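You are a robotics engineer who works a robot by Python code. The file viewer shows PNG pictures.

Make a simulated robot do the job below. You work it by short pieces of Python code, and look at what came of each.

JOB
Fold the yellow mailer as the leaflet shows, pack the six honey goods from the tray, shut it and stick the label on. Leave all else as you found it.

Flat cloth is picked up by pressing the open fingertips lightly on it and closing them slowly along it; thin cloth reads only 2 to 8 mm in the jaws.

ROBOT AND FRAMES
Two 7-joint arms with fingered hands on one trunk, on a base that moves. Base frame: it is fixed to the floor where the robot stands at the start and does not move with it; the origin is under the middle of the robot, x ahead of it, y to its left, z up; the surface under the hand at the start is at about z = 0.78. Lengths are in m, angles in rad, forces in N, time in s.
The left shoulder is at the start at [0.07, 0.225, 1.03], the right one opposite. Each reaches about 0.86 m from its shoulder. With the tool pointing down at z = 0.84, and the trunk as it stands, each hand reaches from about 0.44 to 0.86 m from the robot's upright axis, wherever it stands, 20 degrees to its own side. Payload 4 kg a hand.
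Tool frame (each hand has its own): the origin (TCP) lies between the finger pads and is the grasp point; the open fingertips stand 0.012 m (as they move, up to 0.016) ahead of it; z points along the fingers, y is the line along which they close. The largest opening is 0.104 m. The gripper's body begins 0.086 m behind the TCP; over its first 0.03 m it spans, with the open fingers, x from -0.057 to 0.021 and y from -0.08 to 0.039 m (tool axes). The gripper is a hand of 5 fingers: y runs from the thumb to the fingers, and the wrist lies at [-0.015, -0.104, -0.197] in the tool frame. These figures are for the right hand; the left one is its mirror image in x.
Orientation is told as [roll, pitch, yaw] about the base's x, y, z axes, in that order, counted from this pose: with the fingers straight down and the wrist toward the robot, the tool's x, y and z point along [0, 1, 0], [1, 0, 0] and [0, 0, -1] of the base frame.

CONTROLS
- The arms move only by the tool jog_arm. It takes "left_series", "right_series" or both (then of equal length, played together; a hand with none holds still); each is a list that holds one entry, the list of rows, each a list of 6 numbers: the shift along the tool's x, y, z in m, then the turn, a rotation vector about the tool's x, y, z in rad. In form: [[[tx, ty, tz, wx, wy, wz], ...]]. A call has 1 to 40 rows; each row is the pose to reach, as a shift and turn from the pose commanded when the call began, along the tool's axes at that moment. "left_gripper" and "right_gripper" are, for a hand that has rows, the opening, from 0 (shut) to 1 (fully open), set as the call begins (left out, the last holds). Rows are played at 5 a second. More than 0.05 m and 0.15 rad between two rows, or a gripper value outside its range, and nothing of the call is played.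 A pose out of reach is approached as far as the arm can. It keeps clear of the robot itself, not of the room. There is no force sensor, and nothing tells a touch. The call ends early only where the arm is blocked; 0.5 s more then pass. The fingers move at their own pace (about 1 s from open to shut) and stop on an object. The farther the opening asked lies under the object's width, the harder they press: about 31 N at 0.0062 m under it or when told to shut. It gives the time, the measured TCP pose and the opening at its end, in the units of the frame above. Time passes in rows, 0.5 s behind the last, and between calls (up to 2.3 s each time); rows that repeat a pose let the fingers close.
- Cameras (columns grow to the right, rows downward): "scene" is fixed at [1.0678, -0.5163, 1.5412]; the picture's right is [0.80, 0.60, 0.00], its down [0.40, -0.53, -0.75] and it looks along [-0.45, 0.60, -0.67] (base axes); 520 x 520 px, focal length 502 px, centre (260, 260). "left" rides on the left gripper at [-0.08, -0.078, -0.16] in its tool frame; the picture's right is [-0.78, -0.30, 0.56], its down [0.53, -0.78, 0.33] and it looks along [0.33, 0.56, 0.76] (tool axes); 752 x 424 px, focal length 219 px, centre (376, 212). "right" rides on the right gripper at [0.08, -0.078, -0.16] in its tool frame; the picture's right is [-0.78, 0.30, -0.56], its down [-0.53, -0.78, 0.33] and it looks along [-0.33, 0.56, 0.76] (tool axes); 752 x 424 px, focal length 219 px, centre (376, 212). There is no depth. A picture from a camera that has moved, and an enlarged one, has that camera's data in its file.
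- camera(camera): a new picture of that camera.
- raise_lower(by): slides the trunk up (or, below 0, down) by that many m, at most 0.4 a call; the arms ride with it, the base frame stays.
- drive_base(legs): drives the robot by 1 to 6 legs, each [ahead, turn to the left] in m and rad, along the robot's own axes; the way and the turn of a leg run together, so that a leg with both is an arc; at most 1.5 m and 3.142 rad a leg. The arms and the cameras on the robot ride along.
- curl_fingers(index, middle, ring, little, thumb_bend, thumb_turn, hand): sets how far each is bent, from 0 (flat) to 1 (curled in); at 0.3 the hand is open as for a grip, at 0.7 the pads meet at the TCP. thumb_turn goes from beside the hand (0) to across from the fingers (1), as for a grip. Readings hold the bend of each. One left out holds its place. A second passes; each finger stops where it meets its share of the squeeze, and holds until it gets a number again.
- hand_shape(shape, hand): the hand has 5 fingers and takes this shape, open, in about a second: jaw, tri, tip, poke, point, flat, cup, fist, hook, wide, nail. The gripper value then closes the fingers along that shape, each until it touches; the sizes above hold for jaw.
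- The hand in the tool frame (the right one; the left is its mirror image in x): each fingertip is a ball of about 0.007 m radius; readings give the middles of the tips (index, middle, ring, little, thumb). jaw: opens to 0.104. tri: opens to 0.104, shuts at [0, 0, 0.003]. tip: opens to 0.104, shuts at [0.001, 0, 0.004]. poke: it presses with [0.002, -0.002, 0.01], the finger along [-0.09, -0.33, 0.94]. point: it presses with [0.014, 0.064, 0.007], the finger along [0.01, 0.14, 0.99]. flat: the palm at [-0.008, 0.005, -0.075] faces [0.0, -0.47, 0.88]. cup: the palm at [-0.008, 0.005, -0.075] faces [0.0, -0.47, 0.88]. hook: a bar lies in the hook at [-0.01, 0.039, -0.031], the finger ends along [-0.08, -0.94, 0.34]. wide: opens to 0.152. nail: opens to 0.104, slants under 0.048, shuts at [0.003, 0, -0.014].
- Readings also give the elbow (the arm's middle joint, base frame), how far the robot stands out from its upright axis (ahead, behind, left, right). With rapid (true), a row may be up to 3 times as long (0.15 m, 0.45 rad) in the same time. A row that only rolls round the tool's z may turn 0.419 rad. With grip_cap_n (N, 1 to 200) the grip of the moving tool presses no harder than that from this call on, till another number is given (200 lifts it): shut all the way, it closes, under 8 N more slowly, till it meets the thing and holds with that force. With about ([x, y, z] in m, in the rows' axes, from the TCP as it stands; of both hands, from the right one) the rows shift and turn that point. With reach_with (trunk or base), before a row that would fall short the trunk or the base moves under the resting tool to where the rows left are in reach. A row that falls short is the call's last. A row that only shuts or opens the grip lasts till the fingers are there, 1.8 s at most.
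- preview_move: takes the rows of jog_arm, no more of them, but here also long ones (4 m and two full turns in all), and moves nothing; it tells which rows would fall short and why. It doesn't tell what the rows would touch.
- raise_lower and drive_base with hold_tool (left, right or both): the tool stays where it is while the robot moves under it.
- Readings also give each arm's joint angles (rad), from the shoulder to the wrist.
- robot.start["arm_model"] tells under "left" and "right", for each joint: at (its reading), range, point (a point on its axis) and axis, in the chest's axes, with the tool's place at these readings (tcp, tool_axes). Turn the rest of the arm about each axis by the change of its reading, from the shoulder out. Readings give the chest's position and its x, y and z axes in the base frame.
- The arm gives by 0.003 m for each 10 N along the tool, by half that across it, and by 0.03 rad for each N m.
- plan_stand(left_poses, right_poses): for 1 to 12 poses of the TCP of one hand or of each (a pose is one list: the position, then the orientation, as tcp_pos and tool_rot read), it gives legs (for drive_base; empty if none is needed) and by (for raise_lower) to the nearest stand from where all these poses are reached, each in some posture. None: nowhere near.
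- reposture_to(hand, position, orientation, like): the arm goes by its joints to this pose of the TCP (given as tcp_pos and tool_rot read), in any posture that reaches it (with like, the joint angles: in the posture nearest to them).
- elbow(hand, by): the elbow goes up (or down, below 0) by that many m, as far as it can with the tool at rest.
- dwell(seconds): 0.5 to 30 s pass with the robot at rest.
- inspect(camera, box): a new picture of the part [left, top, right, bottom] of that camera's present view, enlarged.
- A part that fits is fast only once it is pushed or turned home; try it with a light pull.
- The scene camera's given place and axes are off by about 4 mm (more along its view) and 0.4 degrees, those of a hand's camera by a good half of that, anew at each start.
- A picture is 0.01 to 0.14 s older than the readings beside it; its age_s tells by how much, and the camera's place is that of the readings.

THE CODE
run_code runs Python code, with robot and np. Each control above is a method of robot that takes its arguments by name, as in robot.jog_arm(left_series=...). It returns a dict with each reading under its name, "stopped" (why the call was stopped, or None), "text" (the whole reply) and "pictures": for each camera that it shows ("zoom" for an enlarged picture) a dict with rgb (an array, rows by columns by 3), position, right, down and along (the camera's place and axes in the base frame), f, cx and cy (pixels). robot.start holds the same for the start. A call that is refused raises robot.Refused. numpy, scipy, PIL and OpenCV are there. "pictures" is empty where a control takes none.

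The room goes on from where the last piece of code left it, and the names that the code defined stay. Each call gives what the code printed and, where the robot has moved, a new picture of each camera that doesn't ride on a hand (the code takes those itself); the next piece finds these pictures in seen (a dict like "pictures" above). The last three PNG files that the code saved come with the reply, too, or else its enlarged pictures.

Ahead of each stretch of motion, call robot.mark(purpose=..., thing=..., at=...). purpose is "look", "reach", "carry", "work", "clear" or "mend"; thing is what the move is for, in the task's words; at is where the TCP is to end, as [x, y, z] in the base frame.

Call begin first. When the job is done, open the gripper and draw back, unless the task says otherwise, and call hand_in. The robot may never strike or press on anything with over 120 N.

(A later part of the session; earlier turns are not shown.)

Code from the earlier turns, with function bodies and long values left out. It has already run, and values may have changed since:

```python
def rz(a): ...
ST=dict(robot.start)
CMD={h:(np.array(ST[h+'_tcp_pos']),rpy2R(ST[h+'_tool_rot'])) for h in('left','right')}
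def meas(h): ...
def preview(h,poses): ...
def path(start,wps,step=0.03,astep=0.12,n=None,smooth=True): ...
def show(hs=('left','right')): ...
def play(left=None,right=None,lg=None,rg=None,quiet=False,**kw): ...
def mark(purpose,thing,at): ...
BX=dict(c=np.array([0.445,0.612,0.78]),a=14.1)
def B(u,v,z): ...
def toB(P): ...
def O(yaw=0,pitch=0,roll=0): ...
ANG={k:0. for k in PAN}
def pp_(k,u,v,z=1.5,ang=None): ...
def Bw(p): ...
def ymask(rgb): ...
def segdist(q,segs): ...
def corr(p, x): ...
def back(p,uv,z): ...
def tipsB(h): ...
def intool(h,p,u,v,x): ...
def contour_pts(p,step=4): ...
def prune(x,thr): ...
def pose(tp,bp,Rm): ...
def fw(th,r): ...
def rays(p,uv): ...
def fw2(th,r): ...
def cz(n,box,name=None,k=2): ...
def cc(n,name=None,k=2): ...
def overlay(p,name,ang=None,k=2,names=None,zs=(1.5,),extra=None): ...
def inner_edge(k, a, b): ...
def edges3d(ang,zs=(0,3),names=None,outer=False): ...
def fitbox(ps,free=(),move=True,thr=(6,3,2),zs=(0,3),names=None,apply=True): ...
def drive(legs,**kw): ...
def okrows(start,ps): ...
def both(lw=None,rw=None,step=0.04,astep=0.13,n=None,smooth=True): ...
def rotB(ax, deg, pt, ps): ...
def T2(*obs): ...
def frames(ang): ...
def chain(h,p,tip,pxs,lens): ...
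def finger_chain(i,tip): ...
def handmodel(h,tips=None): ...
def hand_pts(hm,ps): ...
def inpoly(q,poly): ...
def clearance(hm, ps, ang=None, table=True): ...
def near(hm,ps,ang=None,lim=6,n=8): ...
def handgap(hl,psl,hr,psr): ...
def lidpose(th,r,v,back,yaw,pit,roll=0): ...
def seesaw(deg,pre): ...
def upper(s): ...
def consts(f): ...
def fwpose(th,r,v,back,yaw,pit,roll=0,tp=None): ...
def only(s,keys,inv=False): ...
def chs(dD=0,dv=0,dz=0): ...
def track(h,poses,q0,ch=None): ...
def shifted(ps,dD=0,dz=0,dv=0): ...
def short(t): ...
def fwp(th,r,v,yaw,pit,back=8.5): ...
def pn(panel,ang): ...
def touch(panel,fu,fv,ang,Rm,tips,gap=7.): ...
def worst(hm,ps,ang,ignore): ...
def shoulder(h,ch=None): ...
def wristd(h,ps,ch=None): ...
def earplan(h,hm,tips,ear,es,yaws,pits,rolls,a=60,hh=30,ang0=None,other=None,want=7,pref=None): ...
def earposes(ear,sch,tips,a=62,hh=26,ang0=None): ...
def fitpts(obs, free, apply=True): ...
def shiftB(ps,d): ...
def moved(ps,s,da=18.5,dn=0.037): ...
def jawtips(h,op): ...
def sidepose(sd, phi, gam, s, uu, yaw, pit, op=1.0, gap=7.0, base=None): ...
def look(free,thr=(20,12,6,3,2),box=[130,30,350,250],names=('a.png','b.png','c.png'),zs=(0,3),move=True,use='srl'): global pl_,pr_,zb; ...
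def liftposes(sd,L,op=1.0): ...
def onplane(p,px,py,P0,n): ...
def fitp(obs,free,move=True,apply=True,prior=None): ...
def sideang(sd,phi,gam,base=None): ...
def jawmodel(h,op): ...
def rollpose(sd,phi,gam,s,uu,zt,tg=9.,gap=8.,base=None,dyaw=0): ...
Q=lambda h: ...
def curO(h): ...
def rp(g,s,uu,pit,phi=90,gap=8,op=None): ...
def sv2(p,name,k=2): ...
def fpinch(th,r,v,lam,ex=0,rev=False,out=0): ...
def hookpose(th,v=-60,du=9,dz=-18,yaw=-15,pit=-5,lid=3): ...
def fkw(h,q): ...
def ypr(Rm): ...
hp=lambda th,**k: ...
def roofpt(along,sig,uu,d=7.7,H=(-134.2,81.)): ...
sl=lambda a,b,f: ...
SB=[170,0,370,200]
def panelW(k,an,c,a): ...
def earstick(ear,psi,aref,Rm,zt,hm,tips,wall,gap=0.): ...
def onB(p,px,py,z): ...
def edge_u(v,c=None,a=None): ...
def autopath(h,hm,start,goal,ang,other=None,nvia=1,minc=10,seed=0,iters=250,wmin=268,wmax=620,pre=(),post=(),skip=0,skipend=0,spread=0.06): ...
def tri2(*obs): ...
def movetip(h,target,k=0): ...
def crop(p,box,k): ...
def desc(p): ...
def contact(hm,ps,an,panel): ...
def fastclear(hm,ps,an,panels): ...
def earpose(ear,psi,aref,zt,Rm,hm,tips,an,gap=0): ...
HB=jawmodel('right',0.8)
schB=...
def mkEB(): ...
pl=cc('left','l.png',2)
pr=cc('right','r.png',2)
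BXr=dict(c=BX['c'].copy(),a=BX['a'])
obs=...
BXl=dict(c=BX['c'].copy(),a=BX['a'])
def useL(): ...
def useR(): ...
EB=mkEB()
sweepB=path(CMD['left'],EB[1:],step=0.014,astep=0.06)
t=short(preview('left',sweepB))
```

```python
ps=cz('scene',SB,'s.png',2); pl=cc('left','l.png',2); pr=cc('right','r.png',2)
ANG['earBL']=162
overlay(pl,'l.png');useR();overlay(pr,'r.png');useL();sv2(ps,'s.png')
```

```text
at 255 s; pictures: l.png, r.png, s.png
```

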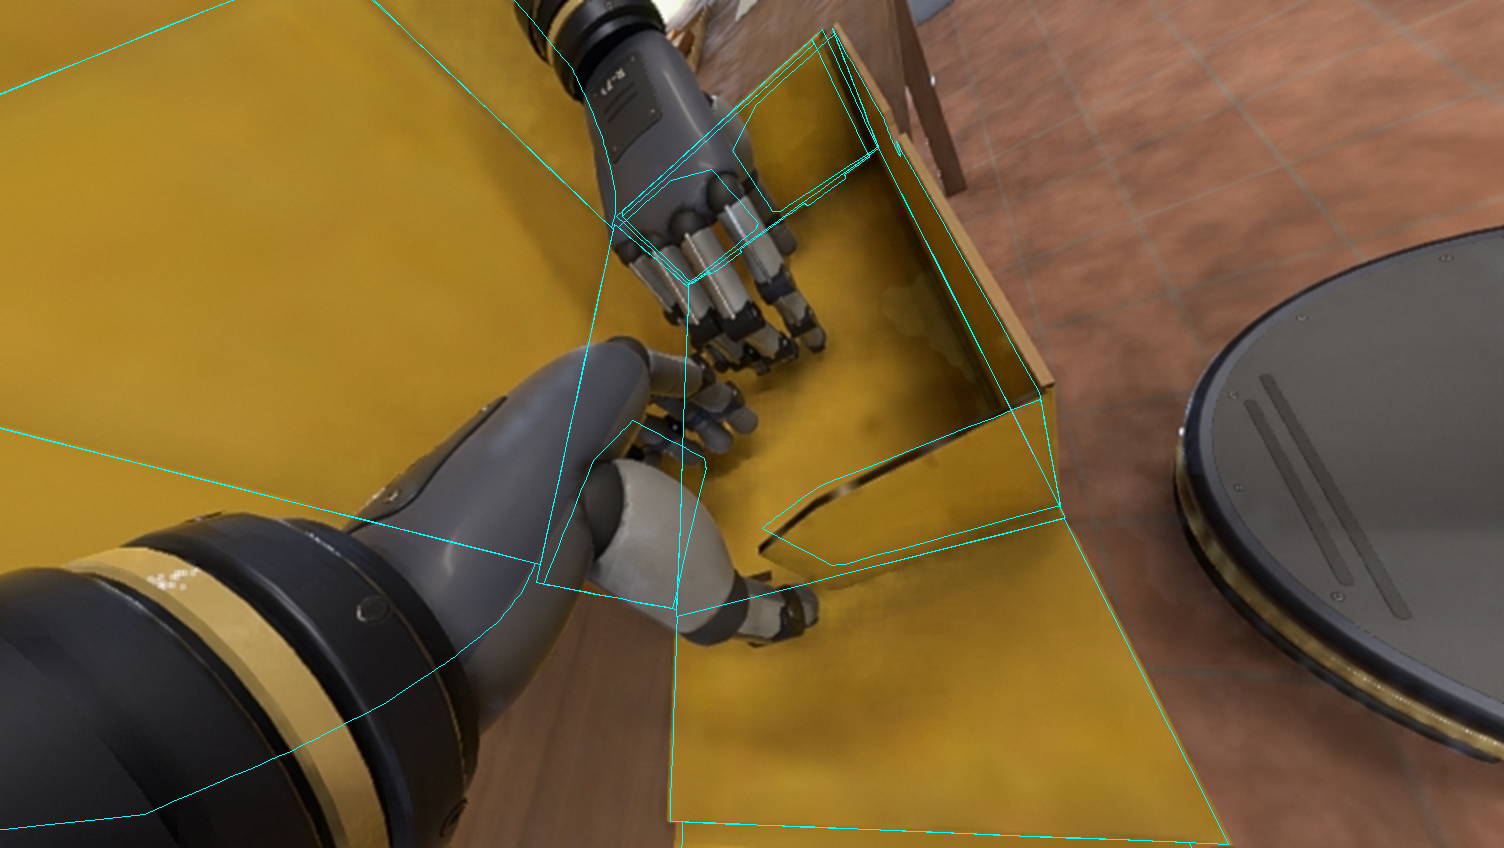

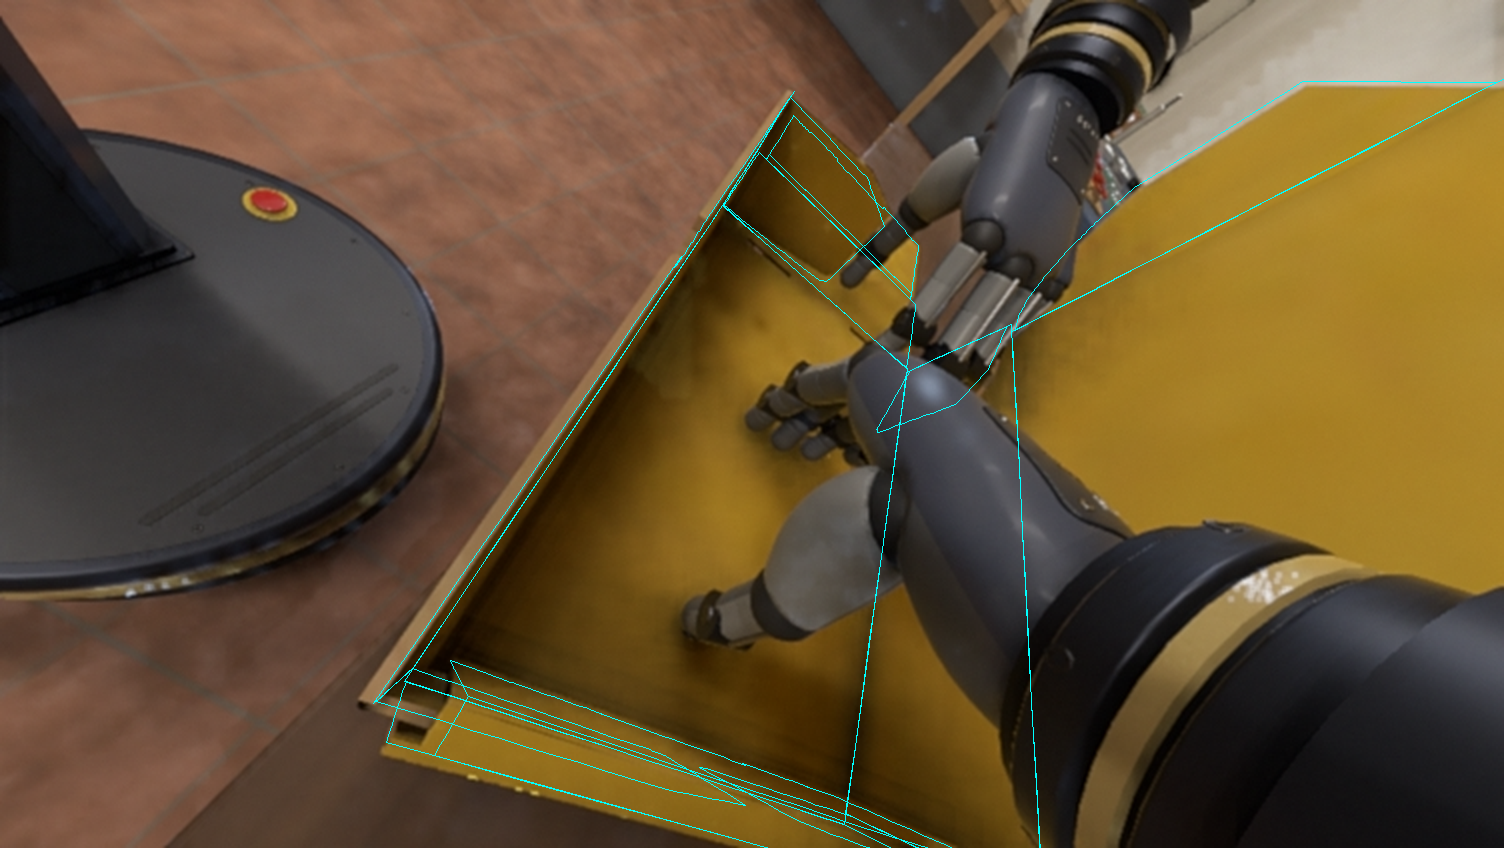

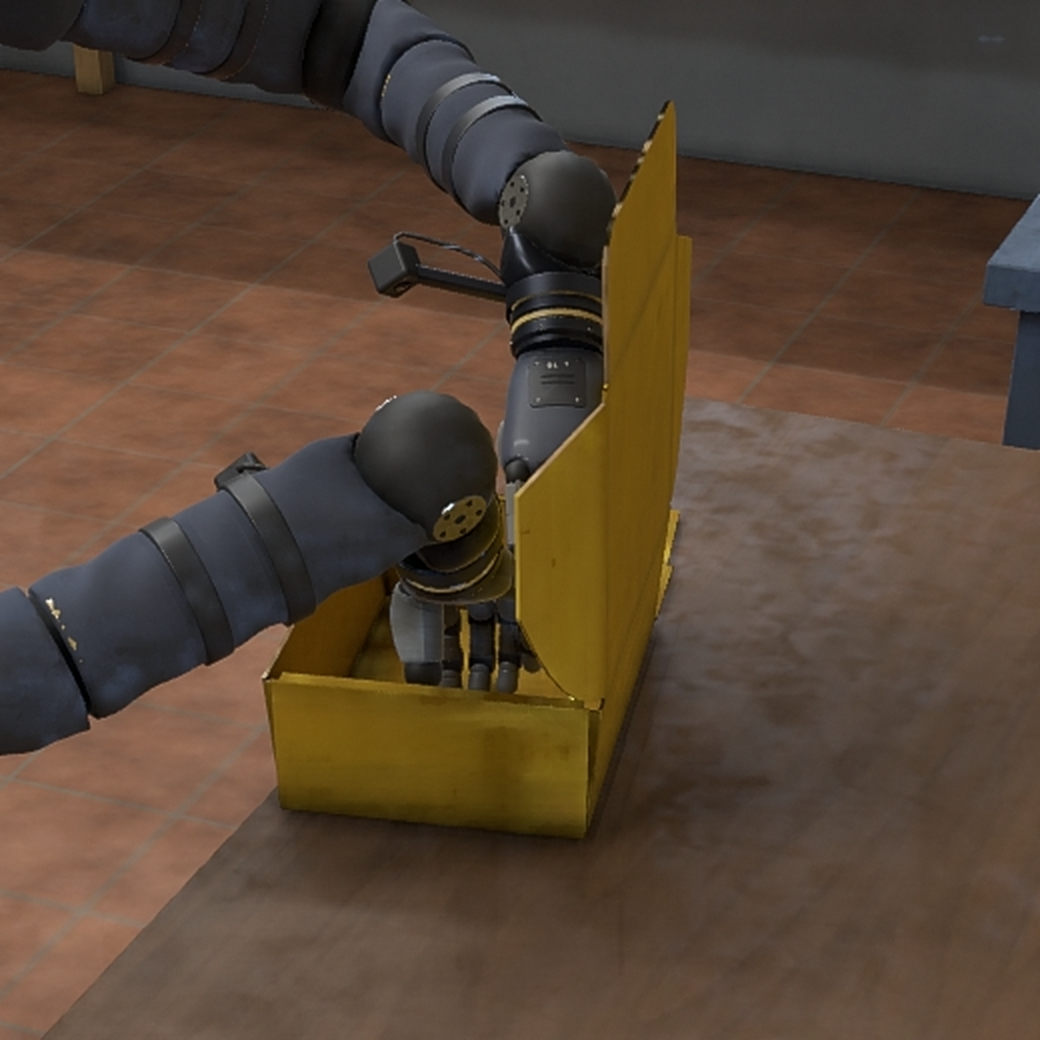

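```python
BXm=dict(c=(BXl['c']*0.6+BXr['c']*0.4),a=(BXl['a']+BXr['a'])/2)
def useM(): BX.update(c=BXm['c'].copy(),a=BXm['a'])
useM()
ANG.update(earBL=92,earFL=86,back=86.5,front=86)
opL=0.8;H8=jawmodel('left',opL)
LL=[(0,0,100,-72,-80,-62,16),(0,0,52,-70,-80,-65,16),(8,0,50,-68,-80,-65,11),(28,0,53,-66,-81,-65,8),(50,0,55,-58,-83,-64,7),(70,0,57,-35,-85,-62,7),(89,0,58,-10,-86,-60,7),(99,0,58,-4,-87,-58,7),(99,20,58,-2,-88,-53,7),(99,40,57,0,-88,-47,7),(99,60,55,0,-88,-41,7)]
def showL(LL,op=opL):
    hm=jawmodel('left',op);out=[]
    for phi,gam,s,uu,y,p,g in LL:
        ps,an=sidepose('L',phi,gam,s,uu,y,p,op=op,gap=g);out.append(ps)
        gB=min(v[0] for v in [v for k,v in clearance(HB,meas('right'),an,table=False).items() if k[1]=='inL'])
        print(phi,gam,desc(ps),round(wristd('left',ps)),near(hm,ps,an,lim=10,n=7),'B',round(gB))
    return out
LPs=showL(LL)
out_=[EB[6],EB[5],shiftB(EB[4],(0,4,2)),pose([0,0,0],(-15,270,62),O(-76,-22,0)),pose([0,0,0],(-75,345,20),O(-79,-48,0))]
Lp=path(CMD['left'],out_+LPs[:2],step=0.028,astep=0.12)
for i,p in enumerate(Lp): print(i,desc(p),round(wristd('left',p)),near(H8,p,dict(ANG,earBL=150 if i<3 else 92),lim=12,n=3))
lift=path(LPs[1],LPs[2:],step=0.02,astep=0.08)
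print(len(Lp),len(lift),short(preview('left',Lp+lift)))
for t in track('left',(Lp+lift)[::3],Q('left')): print(t[0].round(2),round(t[1],4),toB(t[2]).round())
```

```text
0 0 ([-87.0, 344.0, -57.0], [-80.0, -62.0, 0.0]) 589  B 194
0 0 ([-85.0, 294.0, -58.0], [-80.0, -65.0, -0.0]) 573 ringM-inL:-8i middleM-inL:-8i ringD-inL:-7o middleD-inL:-6o littleD-inL:-3o littleM-inL:2i indexM-inL:4o B 194
8 0 ([-83.0, 292.0, -34.0], [-80.0, -65.0, -0.0]) 556 ringM-inL:-9i ringD-inL:-9i middleM-inL:-9i middleD-inL:-9i littleD-inL:-3o indexM-inL:0o indexD-inL:0o B 192
28 0 ([-81.0, 283.0, 16.0], [-81.0, -65.0, -0.0]) 520 middleM-inL:-8o middleD-inL:-8o ringM-inL:-5o ringD-inL:-5o indexD-inL:0o indexM-inL:0o littleD-inL:5o B 180
50 0 ([-72.0, 255.0, 62.0], [-83.0, -64.0, -0.0]) 484 middleM-inL:-2o middleD-inL:-2o indexD-inL:-1o ringM-inL:2o ringD-inL:2o indexM-inL:3o B 159
70 0 ([-48.0, 216.0, 92.0], [-85.0, -62.0, -0.0]) 466 indexD-inL:-1o middleD-inL:0o ringD-inL:3o middleM-inL:3o indexM-inL:8o ringM-inL:9o B 136
89 0 ([-23.0, 172.0, 105.0], [-86.0, -60.0, 0.0]) 460 indexD-inL:-0o middleD-inL:0o ringD-inL:4o middleM-inL:8o B 110
99 0 ([-17.0, 149.0, 106.0], [-87.0, -58.0, 0.0]) 457 middleD-inL:0o indexD-inL:0o ringD-inL:4o B 95
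99 20 ([-14.0, 130.0, 104.0], [-88.0, -53.0, 0.0]) 448 middleD-inL:0o indexD-inL:0o ringD-inL:4o B 89
99 40 ([-12.0, 115.0, 95.0], [-88.0, -47.0, -0.0]) 439 middleD-inL:-0o indexD-inL:1o thumbD-earFL:2o ringD-inL:4o B 61
99 60 ([-12.0, 106.0, 81.0], [-88.0, -41.0, 0.0]) 433 thumbD-earFL:-4o middleD-inL:0o indexD-inL:1o ringD-inL:4o thumbD-outL:5o thumbP-earFL:7o B 37
0 ([-4.0, 124.0, 34.0], [-74.0, -8.0, 0.0]) 386 littleM-earBL:6o littleD-earBL:6o
1 ([0.0, 151.0, 37.0], [-72.0, -9.0, 0.0]) 387 
2 ([9.0, 178.0, 40.0], [-72.0, -10.0, 0.0]) 398 
3 ([11.0, 204.0, 45.0], [-73.0, -12.0, -0.0]) 407 
4 ([4.0, 231.0, 54.0], [-74.0, -16.0, -0.0]) 413 
5 ([-8.0, 257.0, 61.0], [-75.0, -20.0, -0.0]) 419 
6 ([-21.0, 280.0, 61.0], [-76.0, -25.0, -0.0]) 430 
7 ([-39.0, 305.0, 54.0], [-77.0, -32.0, -0.0]) 448 
8 ([-58.0, 328.0, 42.0], [-78.0, -39.0, -0.0]) 472 
9 ([-72.0, 343.0, 26.0], [-79.0, -45.0, -0.0]) 498 
10 ([-78.0, 346.0, 5.0], [-79.0, -51.0, -0.0]) 524 
11 ([-84.0, 347.0, -31.0], [-80.0, -56.0, -0.0]) 558 
12 ([-87.0, 345.0, -56.0], [-80.0, -61.0, -0.0]) 586 
13 ([-88.0, 330.0, -58.0], [-80.0, -63.0, 0.0]) 585 middleD-inL:11o
14 ([-85.0, 294.0, -58.0], [-80.0, -65.0, -0.0]) 573 ringM-inL:-8i middleM-inL:-8i ringD-inL:-7o
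15 17 every row is in reach
[ 0.6   1.04 -0.82  1.98  1.44 -0.88 -0.46] 0.0 [-224.  493.  211.]
[ 0.22  1.07 -0.31  1.89  1.66 -1.   -0.79] 0.0 [-279.  512.  194.]
[-0.17  0.91  0.28  1.8   1.92 -1.28 -1.19] 0.0 [-352.  503.  151.]
[-0.3   0.72  0.48  1.49  2.21 -1.59 -1.6 ] 0.0 [-398.  474.  115.]
[-0.11  0.65  0.27  0.96  2.33 -1.85 -1.97] 0.0001 [-359.  443.   90.]
[-0.15  0.54  0.31  1.15  2.32 -1.76 -1.89] 0.0001 [-377.  418.   71.]
[-0.2   0.53  0.39  1.39  2.34 -1.69 -1.7 ] 0.0001 [-392.  420.   72.]
[-0.18  0.52  0.4   1.57  2.3  -1.6  -1.53] 0.0 [-386.  415.   69.]
[-0.06  0.52  0.31  1.65  2.23 -1.51 -1.42] 0.0 [-353.  407.   66.]
[ 0.06  0.5   0.17  1.68  2.13 -1.41 -1.35] 0.0 [-320.  394.   65.]
[ 0.14  0.6  -0.03  1.77  1.96 -1.26 -1.22] 0.0 [-294.  413.   83.]
at 255 s; pictures: scene
```

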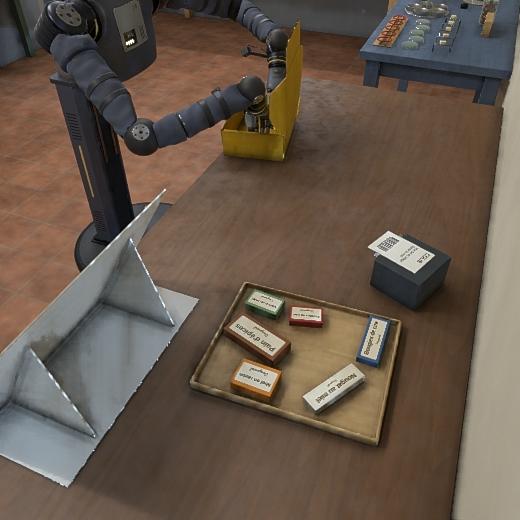

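```python
def sidec(phi,gam,s,uu,y,p,op=opL,gap=0.,sd='L'):
    hm=jawmodel('left',op)
    ps,an=sidepose(sd,phi,gam,s,uu,y,p,op=op,gap=60);n=pn('in'+sd,an)
    for it in range(8):
        g=fastclear(hm,ps,an,['in'+sd])['in'+sd].min();ps=shiftB(ps,-n*(g-gap))
    an['earFL']=max(ANG['earFL'],min(phi,100));an['earBL']=max(ANG['earBL'],min(phi,100))
    return ps,an
LL=[(0,0,54,-72,-80,-68,8),(0,0,54,-72,-80,-68,0),(15,0,52,-70,-80,-68,0),(32,0,52,-68,-81,-67,0),(50,0,54,-58,-83,-65,0),(70,0,56,-36,-85,-62,0),(89,0,58,-12,-86,-60,0),(99,0,58,-6,-87,-58,0),(99,20,58,-3,-88,-53,0),(99,40,57,0,-88,-47,0),(99,60,55,0,-88,-41,0)]
LPs=[]
for phi,gam,s,uu,y,p,g in LL:
    ps,an=sidec(phi,gam,s,uu,y,p,gap=g);LPs.append(ps);c=contact(H8,ps,an,'inL')
    print(phi,gam,desc(ps),round(wristd('left',ps)),c[0],'s',round(c[2][1]-220),near(H8,ps,an,lim=10,n=7))
pre=shiftB(LPs[0],(-4,42,2))
out_=[EB[6],EB[5],shiftB(EB[4],(0,4,2)),pose([0,0,0],(-15,270,62),O(-76,-22,0)),pose([0,0,0],(-78,345,12),O(-79,-50,0))]
Lp=path(CMD['left'],out_+[pre,LPs[0]],step=0.028,astep=0.12)
for i,p in enumerate(Lp): print(i,desc(p),round(wristd('left',p)),near(H8,p,dict(ANG,earBL=150 if i<3 else 92),lim=14,n=3))
lift=path(LPs[0],LPs[1:],step=0.02,astep=0.08)
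print(len(Lp),len(lift),short(preview('left',Lp+lift)))
```

```text
0 0 ([-87.0, 294.0, -81.0], [-80.0, -68.0, 0.0]) 598 middleM s 83 middleM-inL:8o
0 0 ([-87.0, 294.0, -71.0], [-80.0, -68.0, 0.0]) 590 middleM s 83 middleM-inL:0o ringM-inL:1o ringD-inL:5o middleD-inL:5o middleP-inL:7o littleM-inL:8o littleD-inL:8o
15 0 ([-85.0, 293.0, -28.0], [-80.0, -68.0, 0.0]) 559 middleM s 76 middleM-inL:0o middleD-inL:2o ringM-inL:3o ringD-inL:4o
32 0 ([-82.0, 280.0, 18.0], [-81.0, -67.0, -0.0]) 521 middleM s 69 middleM-inL:0o middleD-inL:0o ringM-inL:3o ringD-inL:3o indexD-inL:6o indexM-inL:8o
50 0 ([-72.0, 255.0, 60.0], [-83.0, -65.0, -0.0]) 488 middleM s 72 middleM-inL:0o middleD-inL:0o indexD-inL:1o ringM-inL:4o ringD-inL:4o indexM-inL:5o
70 0 ([-49.0, 217.0, 91.0], [-85.0, -62.0, -0.0]) 466 indexD s 56 indexD-inL:-0o middleD-inL:1o ringD-inL:4o middleM-inL:4o ringM-inL:9o indexM-inL:9o
89 0 ([-25.0, 173.0, 105.0], [-86.0, -60.0, 0.0]) 459 indexD s 59 indexD-inL:-0o middleD-inL:0o ringD-inL:4o middleM-inL:9o
99 0 ([-19.0, 149.0, 106.0], [-87.0, -58.0, 0.0]) 455 middleD s 58 middleD-inL:0o indexD-inL:0o ringD-inL:4o
99 20 ([-15.0, 130.0, 104.0], [-88.0, -53.0, 0.0]) 447 middleD s 58 middleD-inL:-0o indexD-inL:0o ringD-inL:4o
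99 40 ([-12.0, 115.0, 95.0], [-88.0, -47.0, -0.0]) 439 middleD s 57 middleD-inL:0o indexD-inL:1o ringD-inL:4o
99 60 ([-12.0, 106.0, 81.0], [-88.0, -41.0, 0.0]) 433 middleD s 55 middleD-inL:-0o indexD-inL:1o ringD-inL:4o thumbD-outL:5o
0 ([-4.0, 123.0, 34.0], [-74.0, -8.0, 0.0]) 386 littleM-earBL:5o littleD-earBL:5o ringM-earBL:12o
1 ([-0.0, 150.0, 37.0], [-72.0, -9.0, 0.0]) 387 
2 ([8.0, 176.0, 40.0], [-72.0, -10.0, 0.0]) 397 
3 ([11.0, 200.0, 44.0], [-73.0, -12.0, -0.0]) 406 
4 ([5.0, 227.0, 52.0], [-74.0, -16.0, -0.0]) 412 
5 ([-6.0, 253.0, 60.0], [-75.0, -19.0, -0.0]) 418 
6 ([-18.0, 275.0, 62.0], [-76.0, -24.0, -0.0]) 426 
7 ([-34.0, 297.0, 56.0], [-77.0, -30.0, -0.0]) 442 
8 ([-53.0, 320.0, 44.0], [-77.0, -37.0, -0.0]) 463 
9 ([-69.0, 337.0, 29.0], [-78.0, -43.0, -0.0]) 489 
10 ([-78.0, 345.0, 12.0], [-79.0, -50.0, -0.0]) 516 
11 ([-82.0, 345.0, -14.0], [-79.0, -55.0, -0.0]) 545 
12 ([-85.0, 343.0, -49.0], [-80.0, -60.0, -0.0]) 579 
13 ([-89.0, 339.0, -75.0], [-80.0, -66.0, -0.0]) 607 
14 ([-91.0, 326.0, -80.0], [-80.0, -68.0, 0.0]) 611 
15 ([-87.0, 294.0, -81.0], [-80.0, -68.0, 0.0]) 598 middleM-inL:8o middleP-inL:10o ringM-inL:11o
16 18 every row is in reach
at 255 s; pictures: scene
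```

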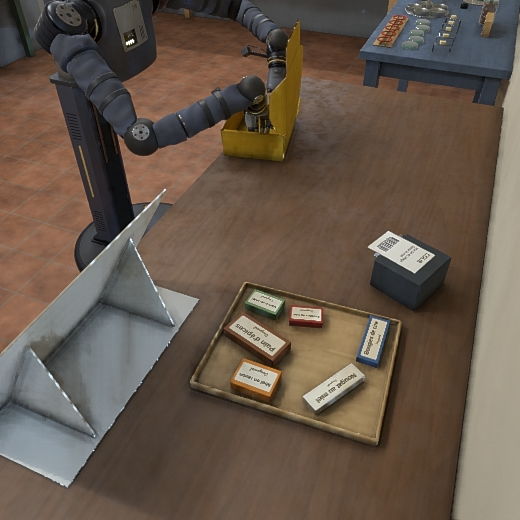

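```python
mark('reach','yellow mailer: left side panel',Lp[-1][0])
r=play(left=Lp,lg=opL);show(('right',))
```

```text
left tcp [0.0084 0.8541 0.6954] rpy [ -0.6 -67.8 -54. ] err mm [-2.3 -1.2 -3.8] deg [-0.   0.3  0. ] gap 0.0809 q [-0.05  0.56  0.13  0.86  2.39 -1.85 -2.09]
right tcp [0.2203 0.5861 0.7926] rpy [ -0.3  -0.2 115.2] err mm [-2.1  0.9  4.9] deg [ 0.4 -0.2 -0.2] gap 0.0814 q [ 0.82  0.27 -0.88  1.49 -1.85  1.42  2.26]
at 259 s; pictures: scene
```

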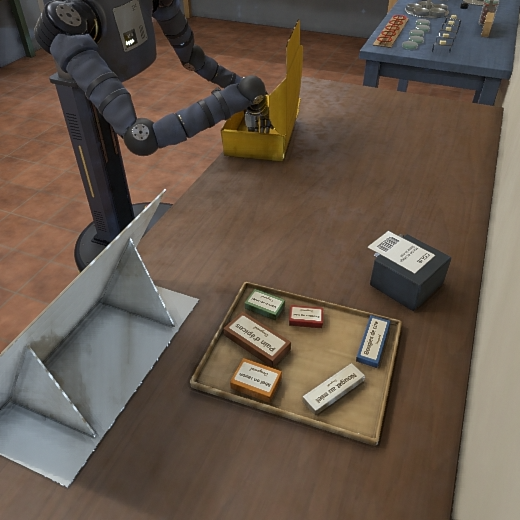

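```python
ps=cz('scene',SB,'s.png',2); pl=cc('left','l.png',2); pr=cc('right','r.png',2)
overlay(pl,'l.png');useR();overlay(pr,'r.png');useM();pz=cz('right',[340,30,530,200],'z1.png',2)
```

```text
at 259 s; pictures: l.png, r.png, z1.png
```

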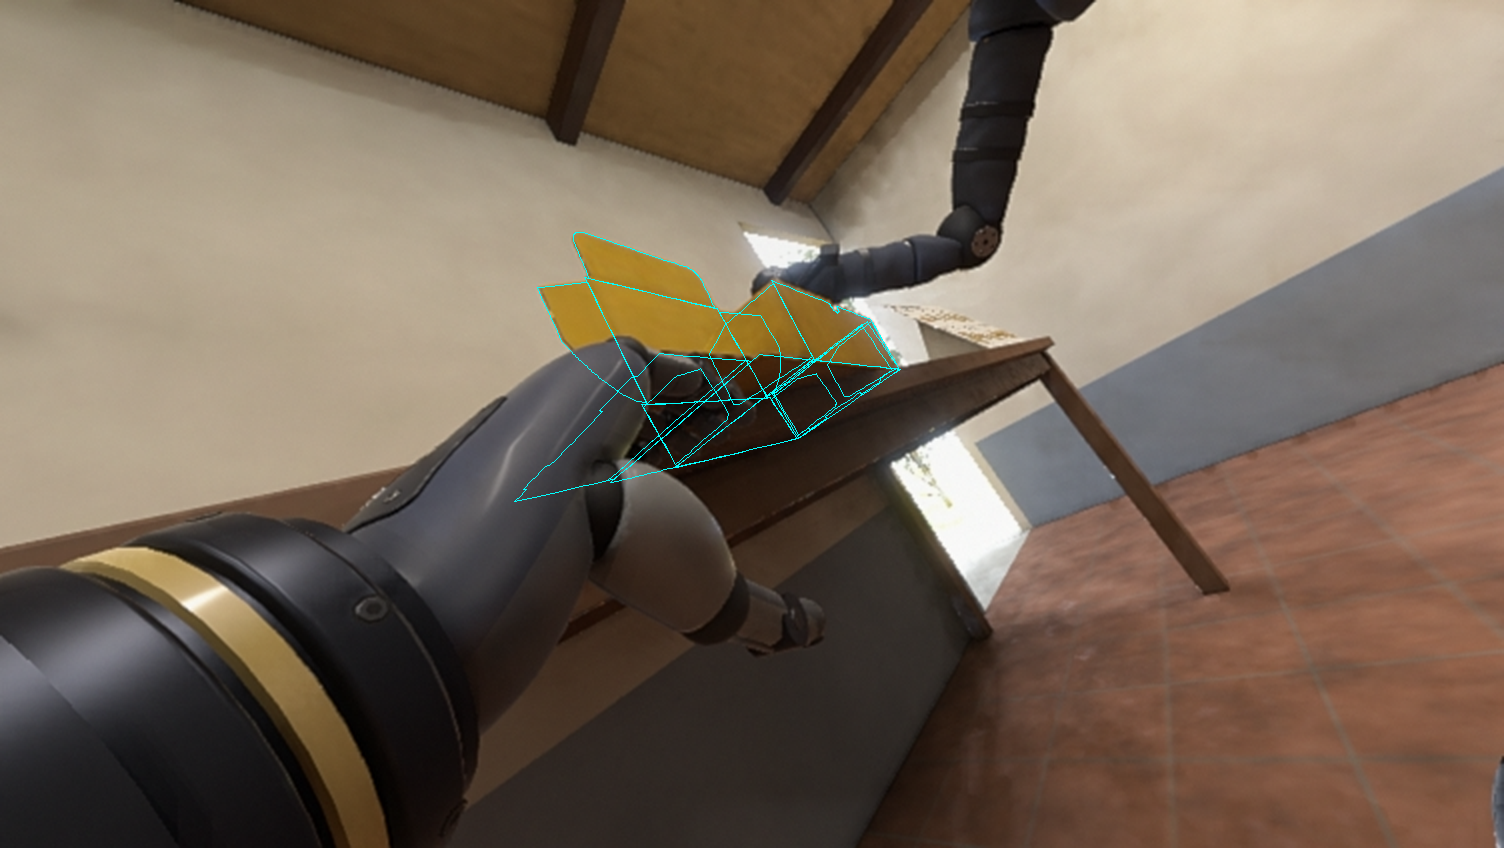

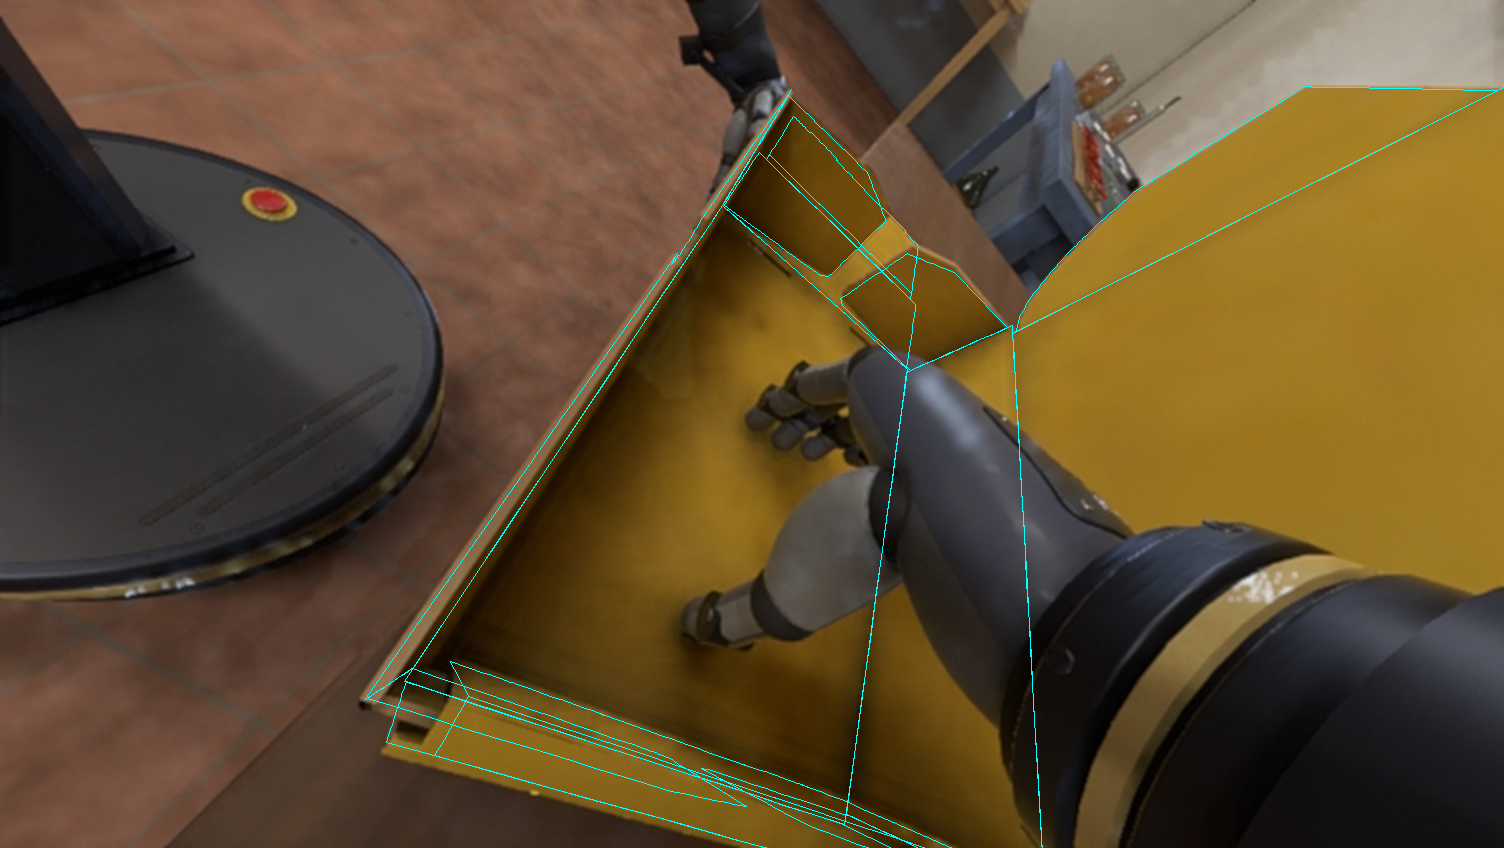

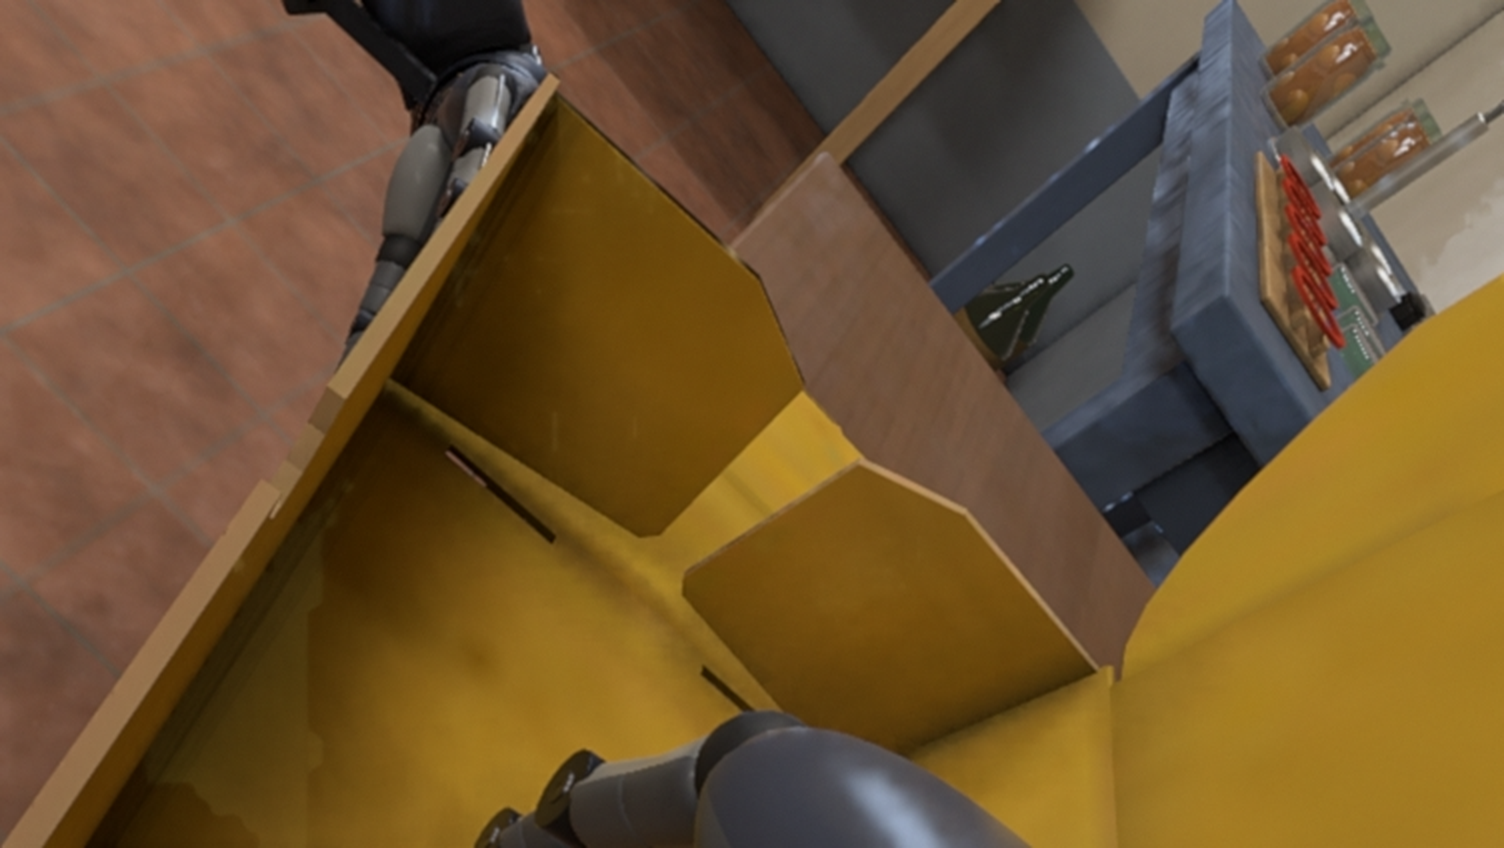

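```python
ANG.update(earBL=87,earFL=86)
lift=path(CMD['left'],LPs[1:7],step=0.02,astep=0.08)
mark('work','yellow mailer: raise the left side wall',lift[-1][0])
r=play(left=lift,right=[shiftB(CMD['right'],(0,0,-2))])
```

```text
left tcp [0.118  0.7709 0.8834] rpy [ -0.8 -60.  -59.8] err mm [-0.4 -1.4 -1.9] deg [-0.2  0.4  0.1] gap 0.0827 q [-0.02  0.68  0.07  1.67  2.35 -1.29 -1.49]
right tcp [0.2204 0.5861 0.7925] rpy [ -0.3  -0.2 115.2] err mm [-2.   0.9  6.8] deg [ 0.4 -0.2 -0.1] gap 0.0814 q [ 0.82  0.28 -0.88  1.49 -1.85  1.42  2.26]
at 262 s; pictures: scene
```

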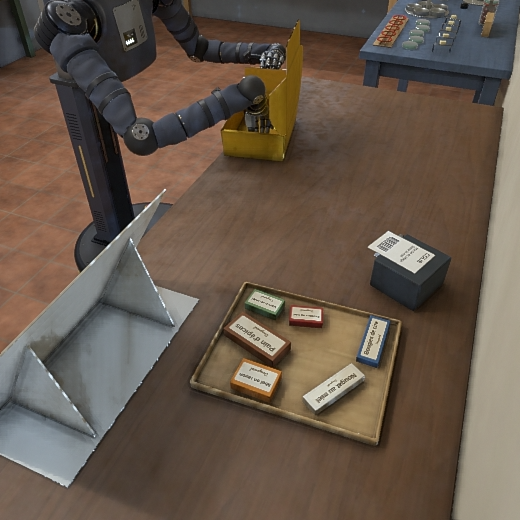

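```python
ps=cz('scene',SB,'s.png',2); pl=cc('left','l.png',2); pr=cc('right','r.png',2)
ANG.update(outL=85,stripL=2,inL=2,earFL=88,earBL=88)
useR();fitbox([pr,ps],free=('outL','inL','front','back'),thr=(8,5,3));BXr=dict(c=BX['c'].copy(),a=BX['a']);overlay(pr,'r.png');overlay(ps,'s.png');useM();overlay(pl,'l.png')
```

```text
fit dxy,da [-0.12  0.83  0.21] {'outL': 80.2, 'inL': 22.0, 'front': 84.4, 'back': 86.3} n [262, 279] of [603, 320] med 0.37
at 262 s; pictures: r.png, s.png, l.png
```

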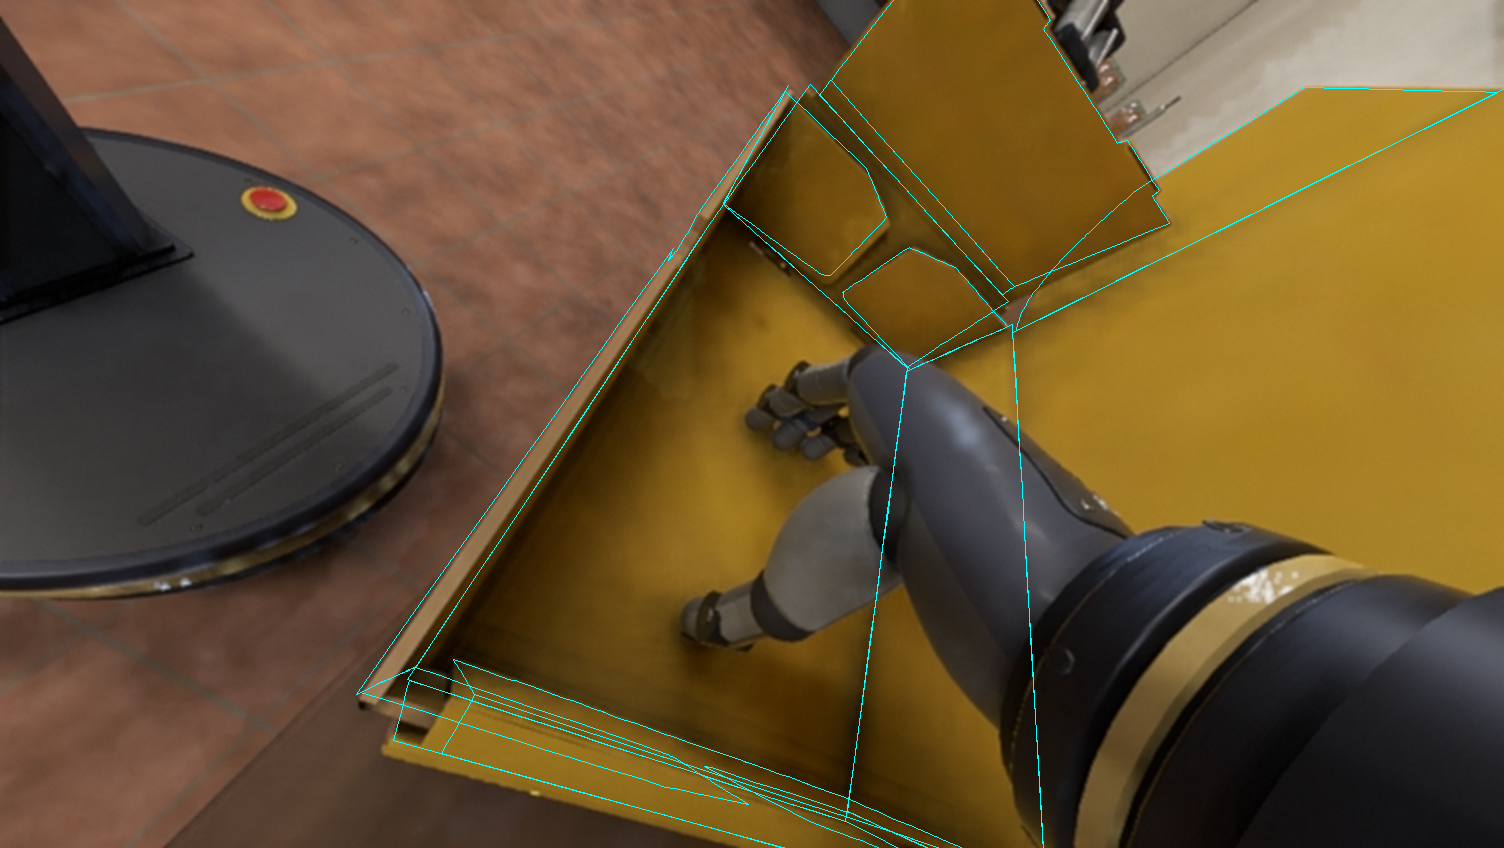

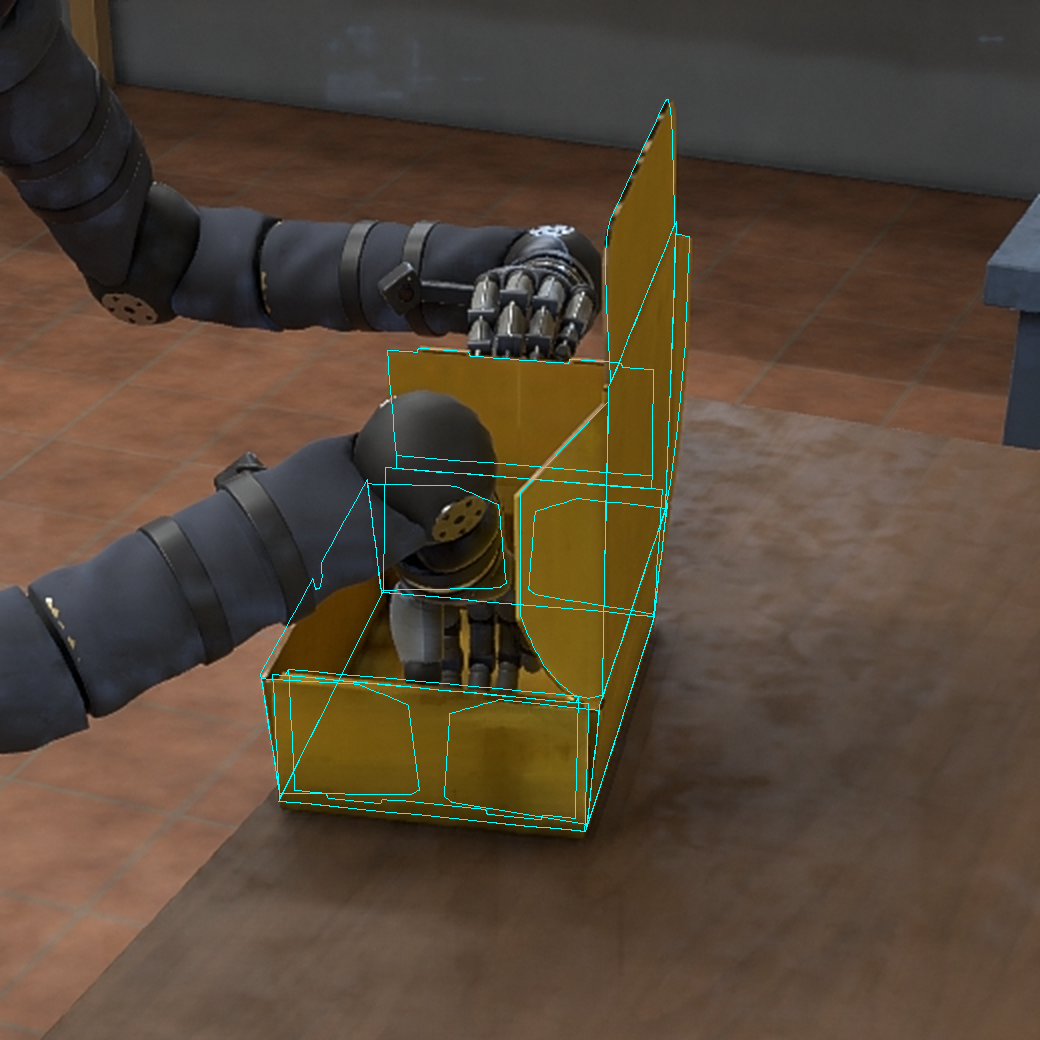

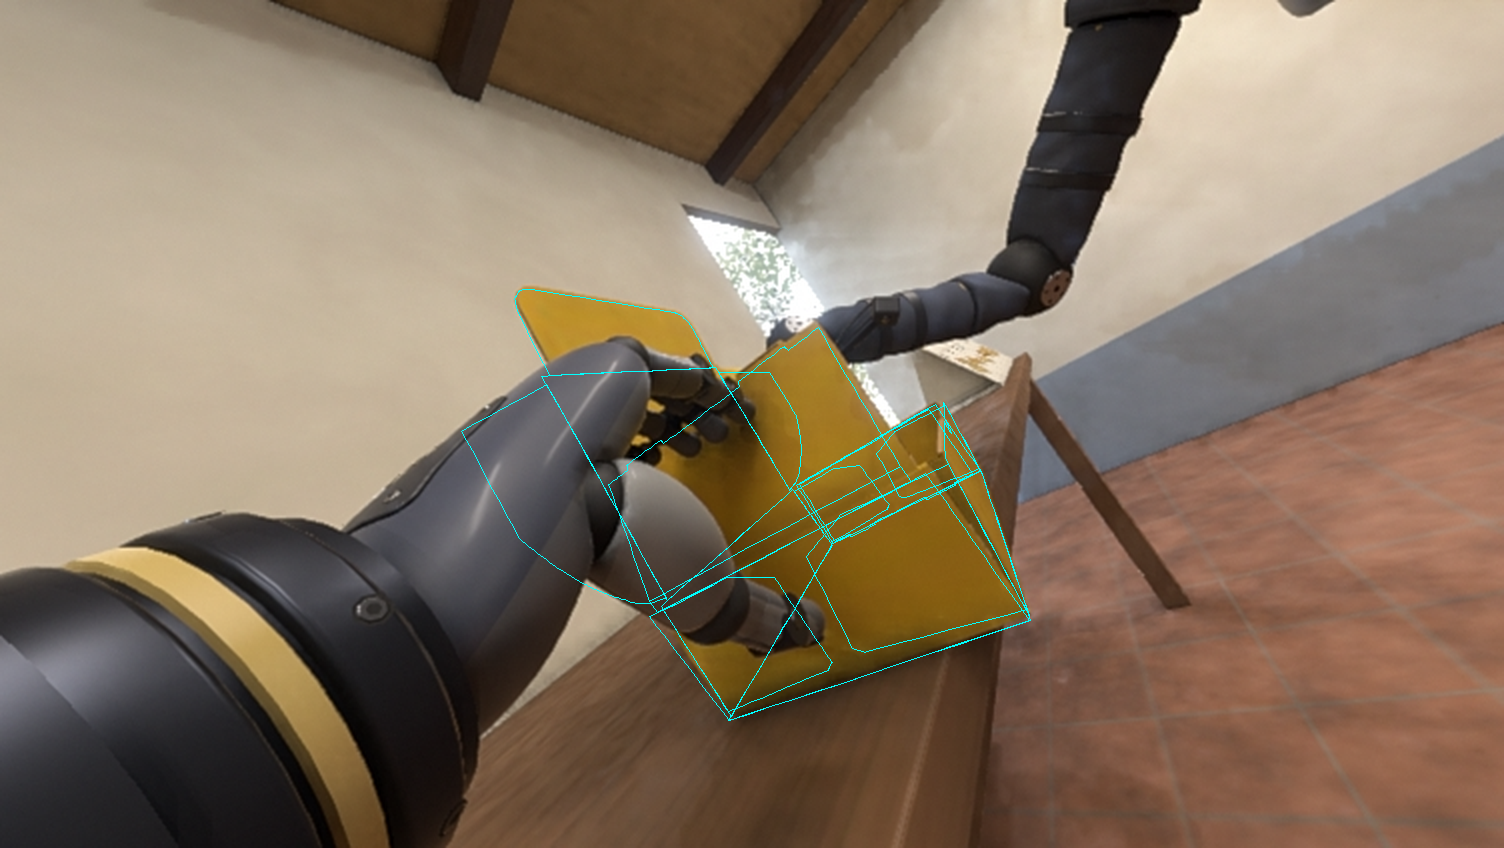

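```python
useM()
ANG.update(front=85.5,back=86.3)
LL=[(93,20,56,-18,-87,-54),(93,45,54,-26,-88,-47),(93,70,52,-33,-89,-39),(93,95,50,-39,-90,-30)]
RPs=[]
for phi,gam,s,uu,y,p in LL:
    ps,an=sidec(phi,gam,s,uu,y,p);RPs.append(ps);c=contact(H8,ps,an,'inL')
    gB=min(v[0] for k,v in clearance(HB,meas('right'),an,table=False).items() if k[1]=='inL')
    print(phi,gam,desc(ps),c[0],'s',round(c[2][1]-220),near(H8,ps,an,lim=14,n=7),'B',round(gB),handgap(H8,ps,HB,meas('right')))
for gam,s,zt in((110,49,34),(130,48,33),(155,47,32),(170,46,32)):
    ps,an,op,pit=rollpose('L',92,gam,s,-39,zt,tg=9,gap=8)
    hm=jawmodel('left',op)
    gB=min(v[0] for k,v in clearance(HB,meas('right'),an,table=False).items() if k[1]=='inL')
    print(gam,desc(ps),round(op,2),near(hm,ps,an,lim=8,n=9),'B',round(gB),handgap(hm,ps,HB,meas('right')))
# press pose for B
Apin=pose([0,0,0],(-50,131,35),O(-90,0,0));H0L=jawmodel('left',0.08)
anP=sideang('L',90,180);anP.update(earFL=90,earBL=90)
for opb in(0.8,0.4):
  hb=jawmodel('right',opb);tb=jawtips('right',opb)
  for yaw in (60,75,90):
    for roll in (0,10,-10):
      for ui in (26,36):
        p=pose(tb[0],(ui,127.5,88),O(yaw,0,roll))
        f=fastclear(hb,p,anP,['lid','dustL','back'])
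        print(opb,yaw,roll,ui,'A',handgap(H0L,Apin,hb,p)[0],'lid',round(min(v.min() for v in f.values())),round(wristd('right',p)),end=' | ')
    print()
```

```text
93 20 ([-31.0, 144.0, 105.0], [-87.0, -54.0, -0.0]) middleD s 56 middleD-inL:0o indexD-inL:0o ringD-inL:4o middleM-inL:13o B 101 (107, 'middleD', 'middleP')
93 45 ([-38.0, 126.0, 95.0], [-88.0, -47.0, -0.0]) middleD s 54 middleD-inL:0o indexD-inL:1o ringD-inL:4o B 70 (82, 'middleD', 'middleP')
93 70 ([-45.0, 116.0, 78.0], [-89.0, -39.0, 0.0]) middleD s 52 middleD-inL:-0o indexD-inL:1o ringD-inL:4o thumbD-outL:12o B 41 (61, 'ringD', 'middleP')
93 95 ([-50.0, 116.0, 60.0], [-90.0, -30.0, 0.0]) middleD s 50 middleD-inL:-0o indexD-inL:1o ringD-inL:4o B 21 (48, 'ringD', 'middleP')
110 ([-50.0, 110.0, 56.0], [-90.0, -26.0, 0.0]) 0.59 middleD-inL:1o indexD-inL:2o thumbD-outL:2o thumbD-earFL:3o ringD-inL:4o B 24 (46, 'ringD', 'middleP')
130 ([-50.0, 113.0, 48.0], [-90.0, -17.0, 0.0]) 0.48 middleD-inL:1o indexD-inL:2o thumbD-outL:2o thumbD-earFL:3o ringD-inL:4o B 40 (45, 'ringM', 'middleP')
155 ([-50.0, 120.0, 41.0], [-90.0, -7.0, 0.0]) 0.31 middleD-inL:1o indexD-inL:1o thumbD-outL:2o thumbD-earFL:3o ringD-inL:3o littleD-inL:7o B 69 (51, 'ringM', 'middleP')
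170 ([-50.0, 125.0, 38.0], [-90.0, -1.0, 0.0]) 0.2 middleD-inL:1o indexD-inL:1o thumbD-outL:2o ringD-inL:2o thumbD-earFL:2o littleD-inL:5o B 88 (54, 'ringP', 'middleP')
0.8 60 0 26 A 7 lid 10 480 | 0.8 60 0 36 A 16 lid 0 489 | 0.8 60 10 26 A 13 lid 3 503 | 0.8 60 10 36 A 23 lid -7 512 | 0.8 60 -10 26 A -1 lid 17 460 | 0.8 60 -10 36 A 8 lid 7 469 | 
0.8 75 0 26 A 6 lid 6 512 | 0.8 75 0 36 A 16 lid -4 522 | 0.8 75 10 26 A 13 lid -5 542 | 0.8 75 10 36 A 23 lid -14 551 | 0.8 75 -10 26 A -1 lid 14 484 | 0.8 75 -10 36 A 8 lid 4 493 | 
0.8 90 0 26 A 6 lid -1 550 | 0.8 90 0 36 A 16 lid -11 560 | 0.8 90 10 26 A 13 lid -25 584 | 0.8 90 10 36 A 23 lid -34 593 | 0.8 90 -10 26 A -1 lid 13 517 | 0.8 90 -10 36 A 9 lid 3 527 | 
0.4 60 0 26 A 10 lid 4 497 | 0.4 60 0 36 A 14 lid -6 506 | 0.4 60 10 26 A 10 lid -3 518 | 0.4 60 10 36 A 14 lid -11 528 | 0.4 60 -10 26 A 5 lid 12 477 | 0.4 60 -10 36 A 14 lid 2 486 | 
0.4 75 0 26 A 10 lid 3 525 | 0.4 75 0 36 A 20 lid -7 534 | 0.4 75 10 26 A 18 lid -10 553 | 0.4 75 10 36 A 27 lid -14 563 | 0.4 75 -10 26 A 1 lid 11 497 | 0.4 75 -10 36 A 11 lid 1 506 | 
0.4 90 0 26 A 7 lid -1 557 | 0.4 90 0 36 A 17 lid -11 566 | 0.4 90 10 26 A 15 lid -25 590 | 0.4 90 10 36 A 25 lid -34 599 | 0.4 90 -10 26 A -2 lid 13 525 | 0.4 90 -10 36 A 8 lid 3 534 |
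at 262 s; pictures: none, as the robot has not moved
```

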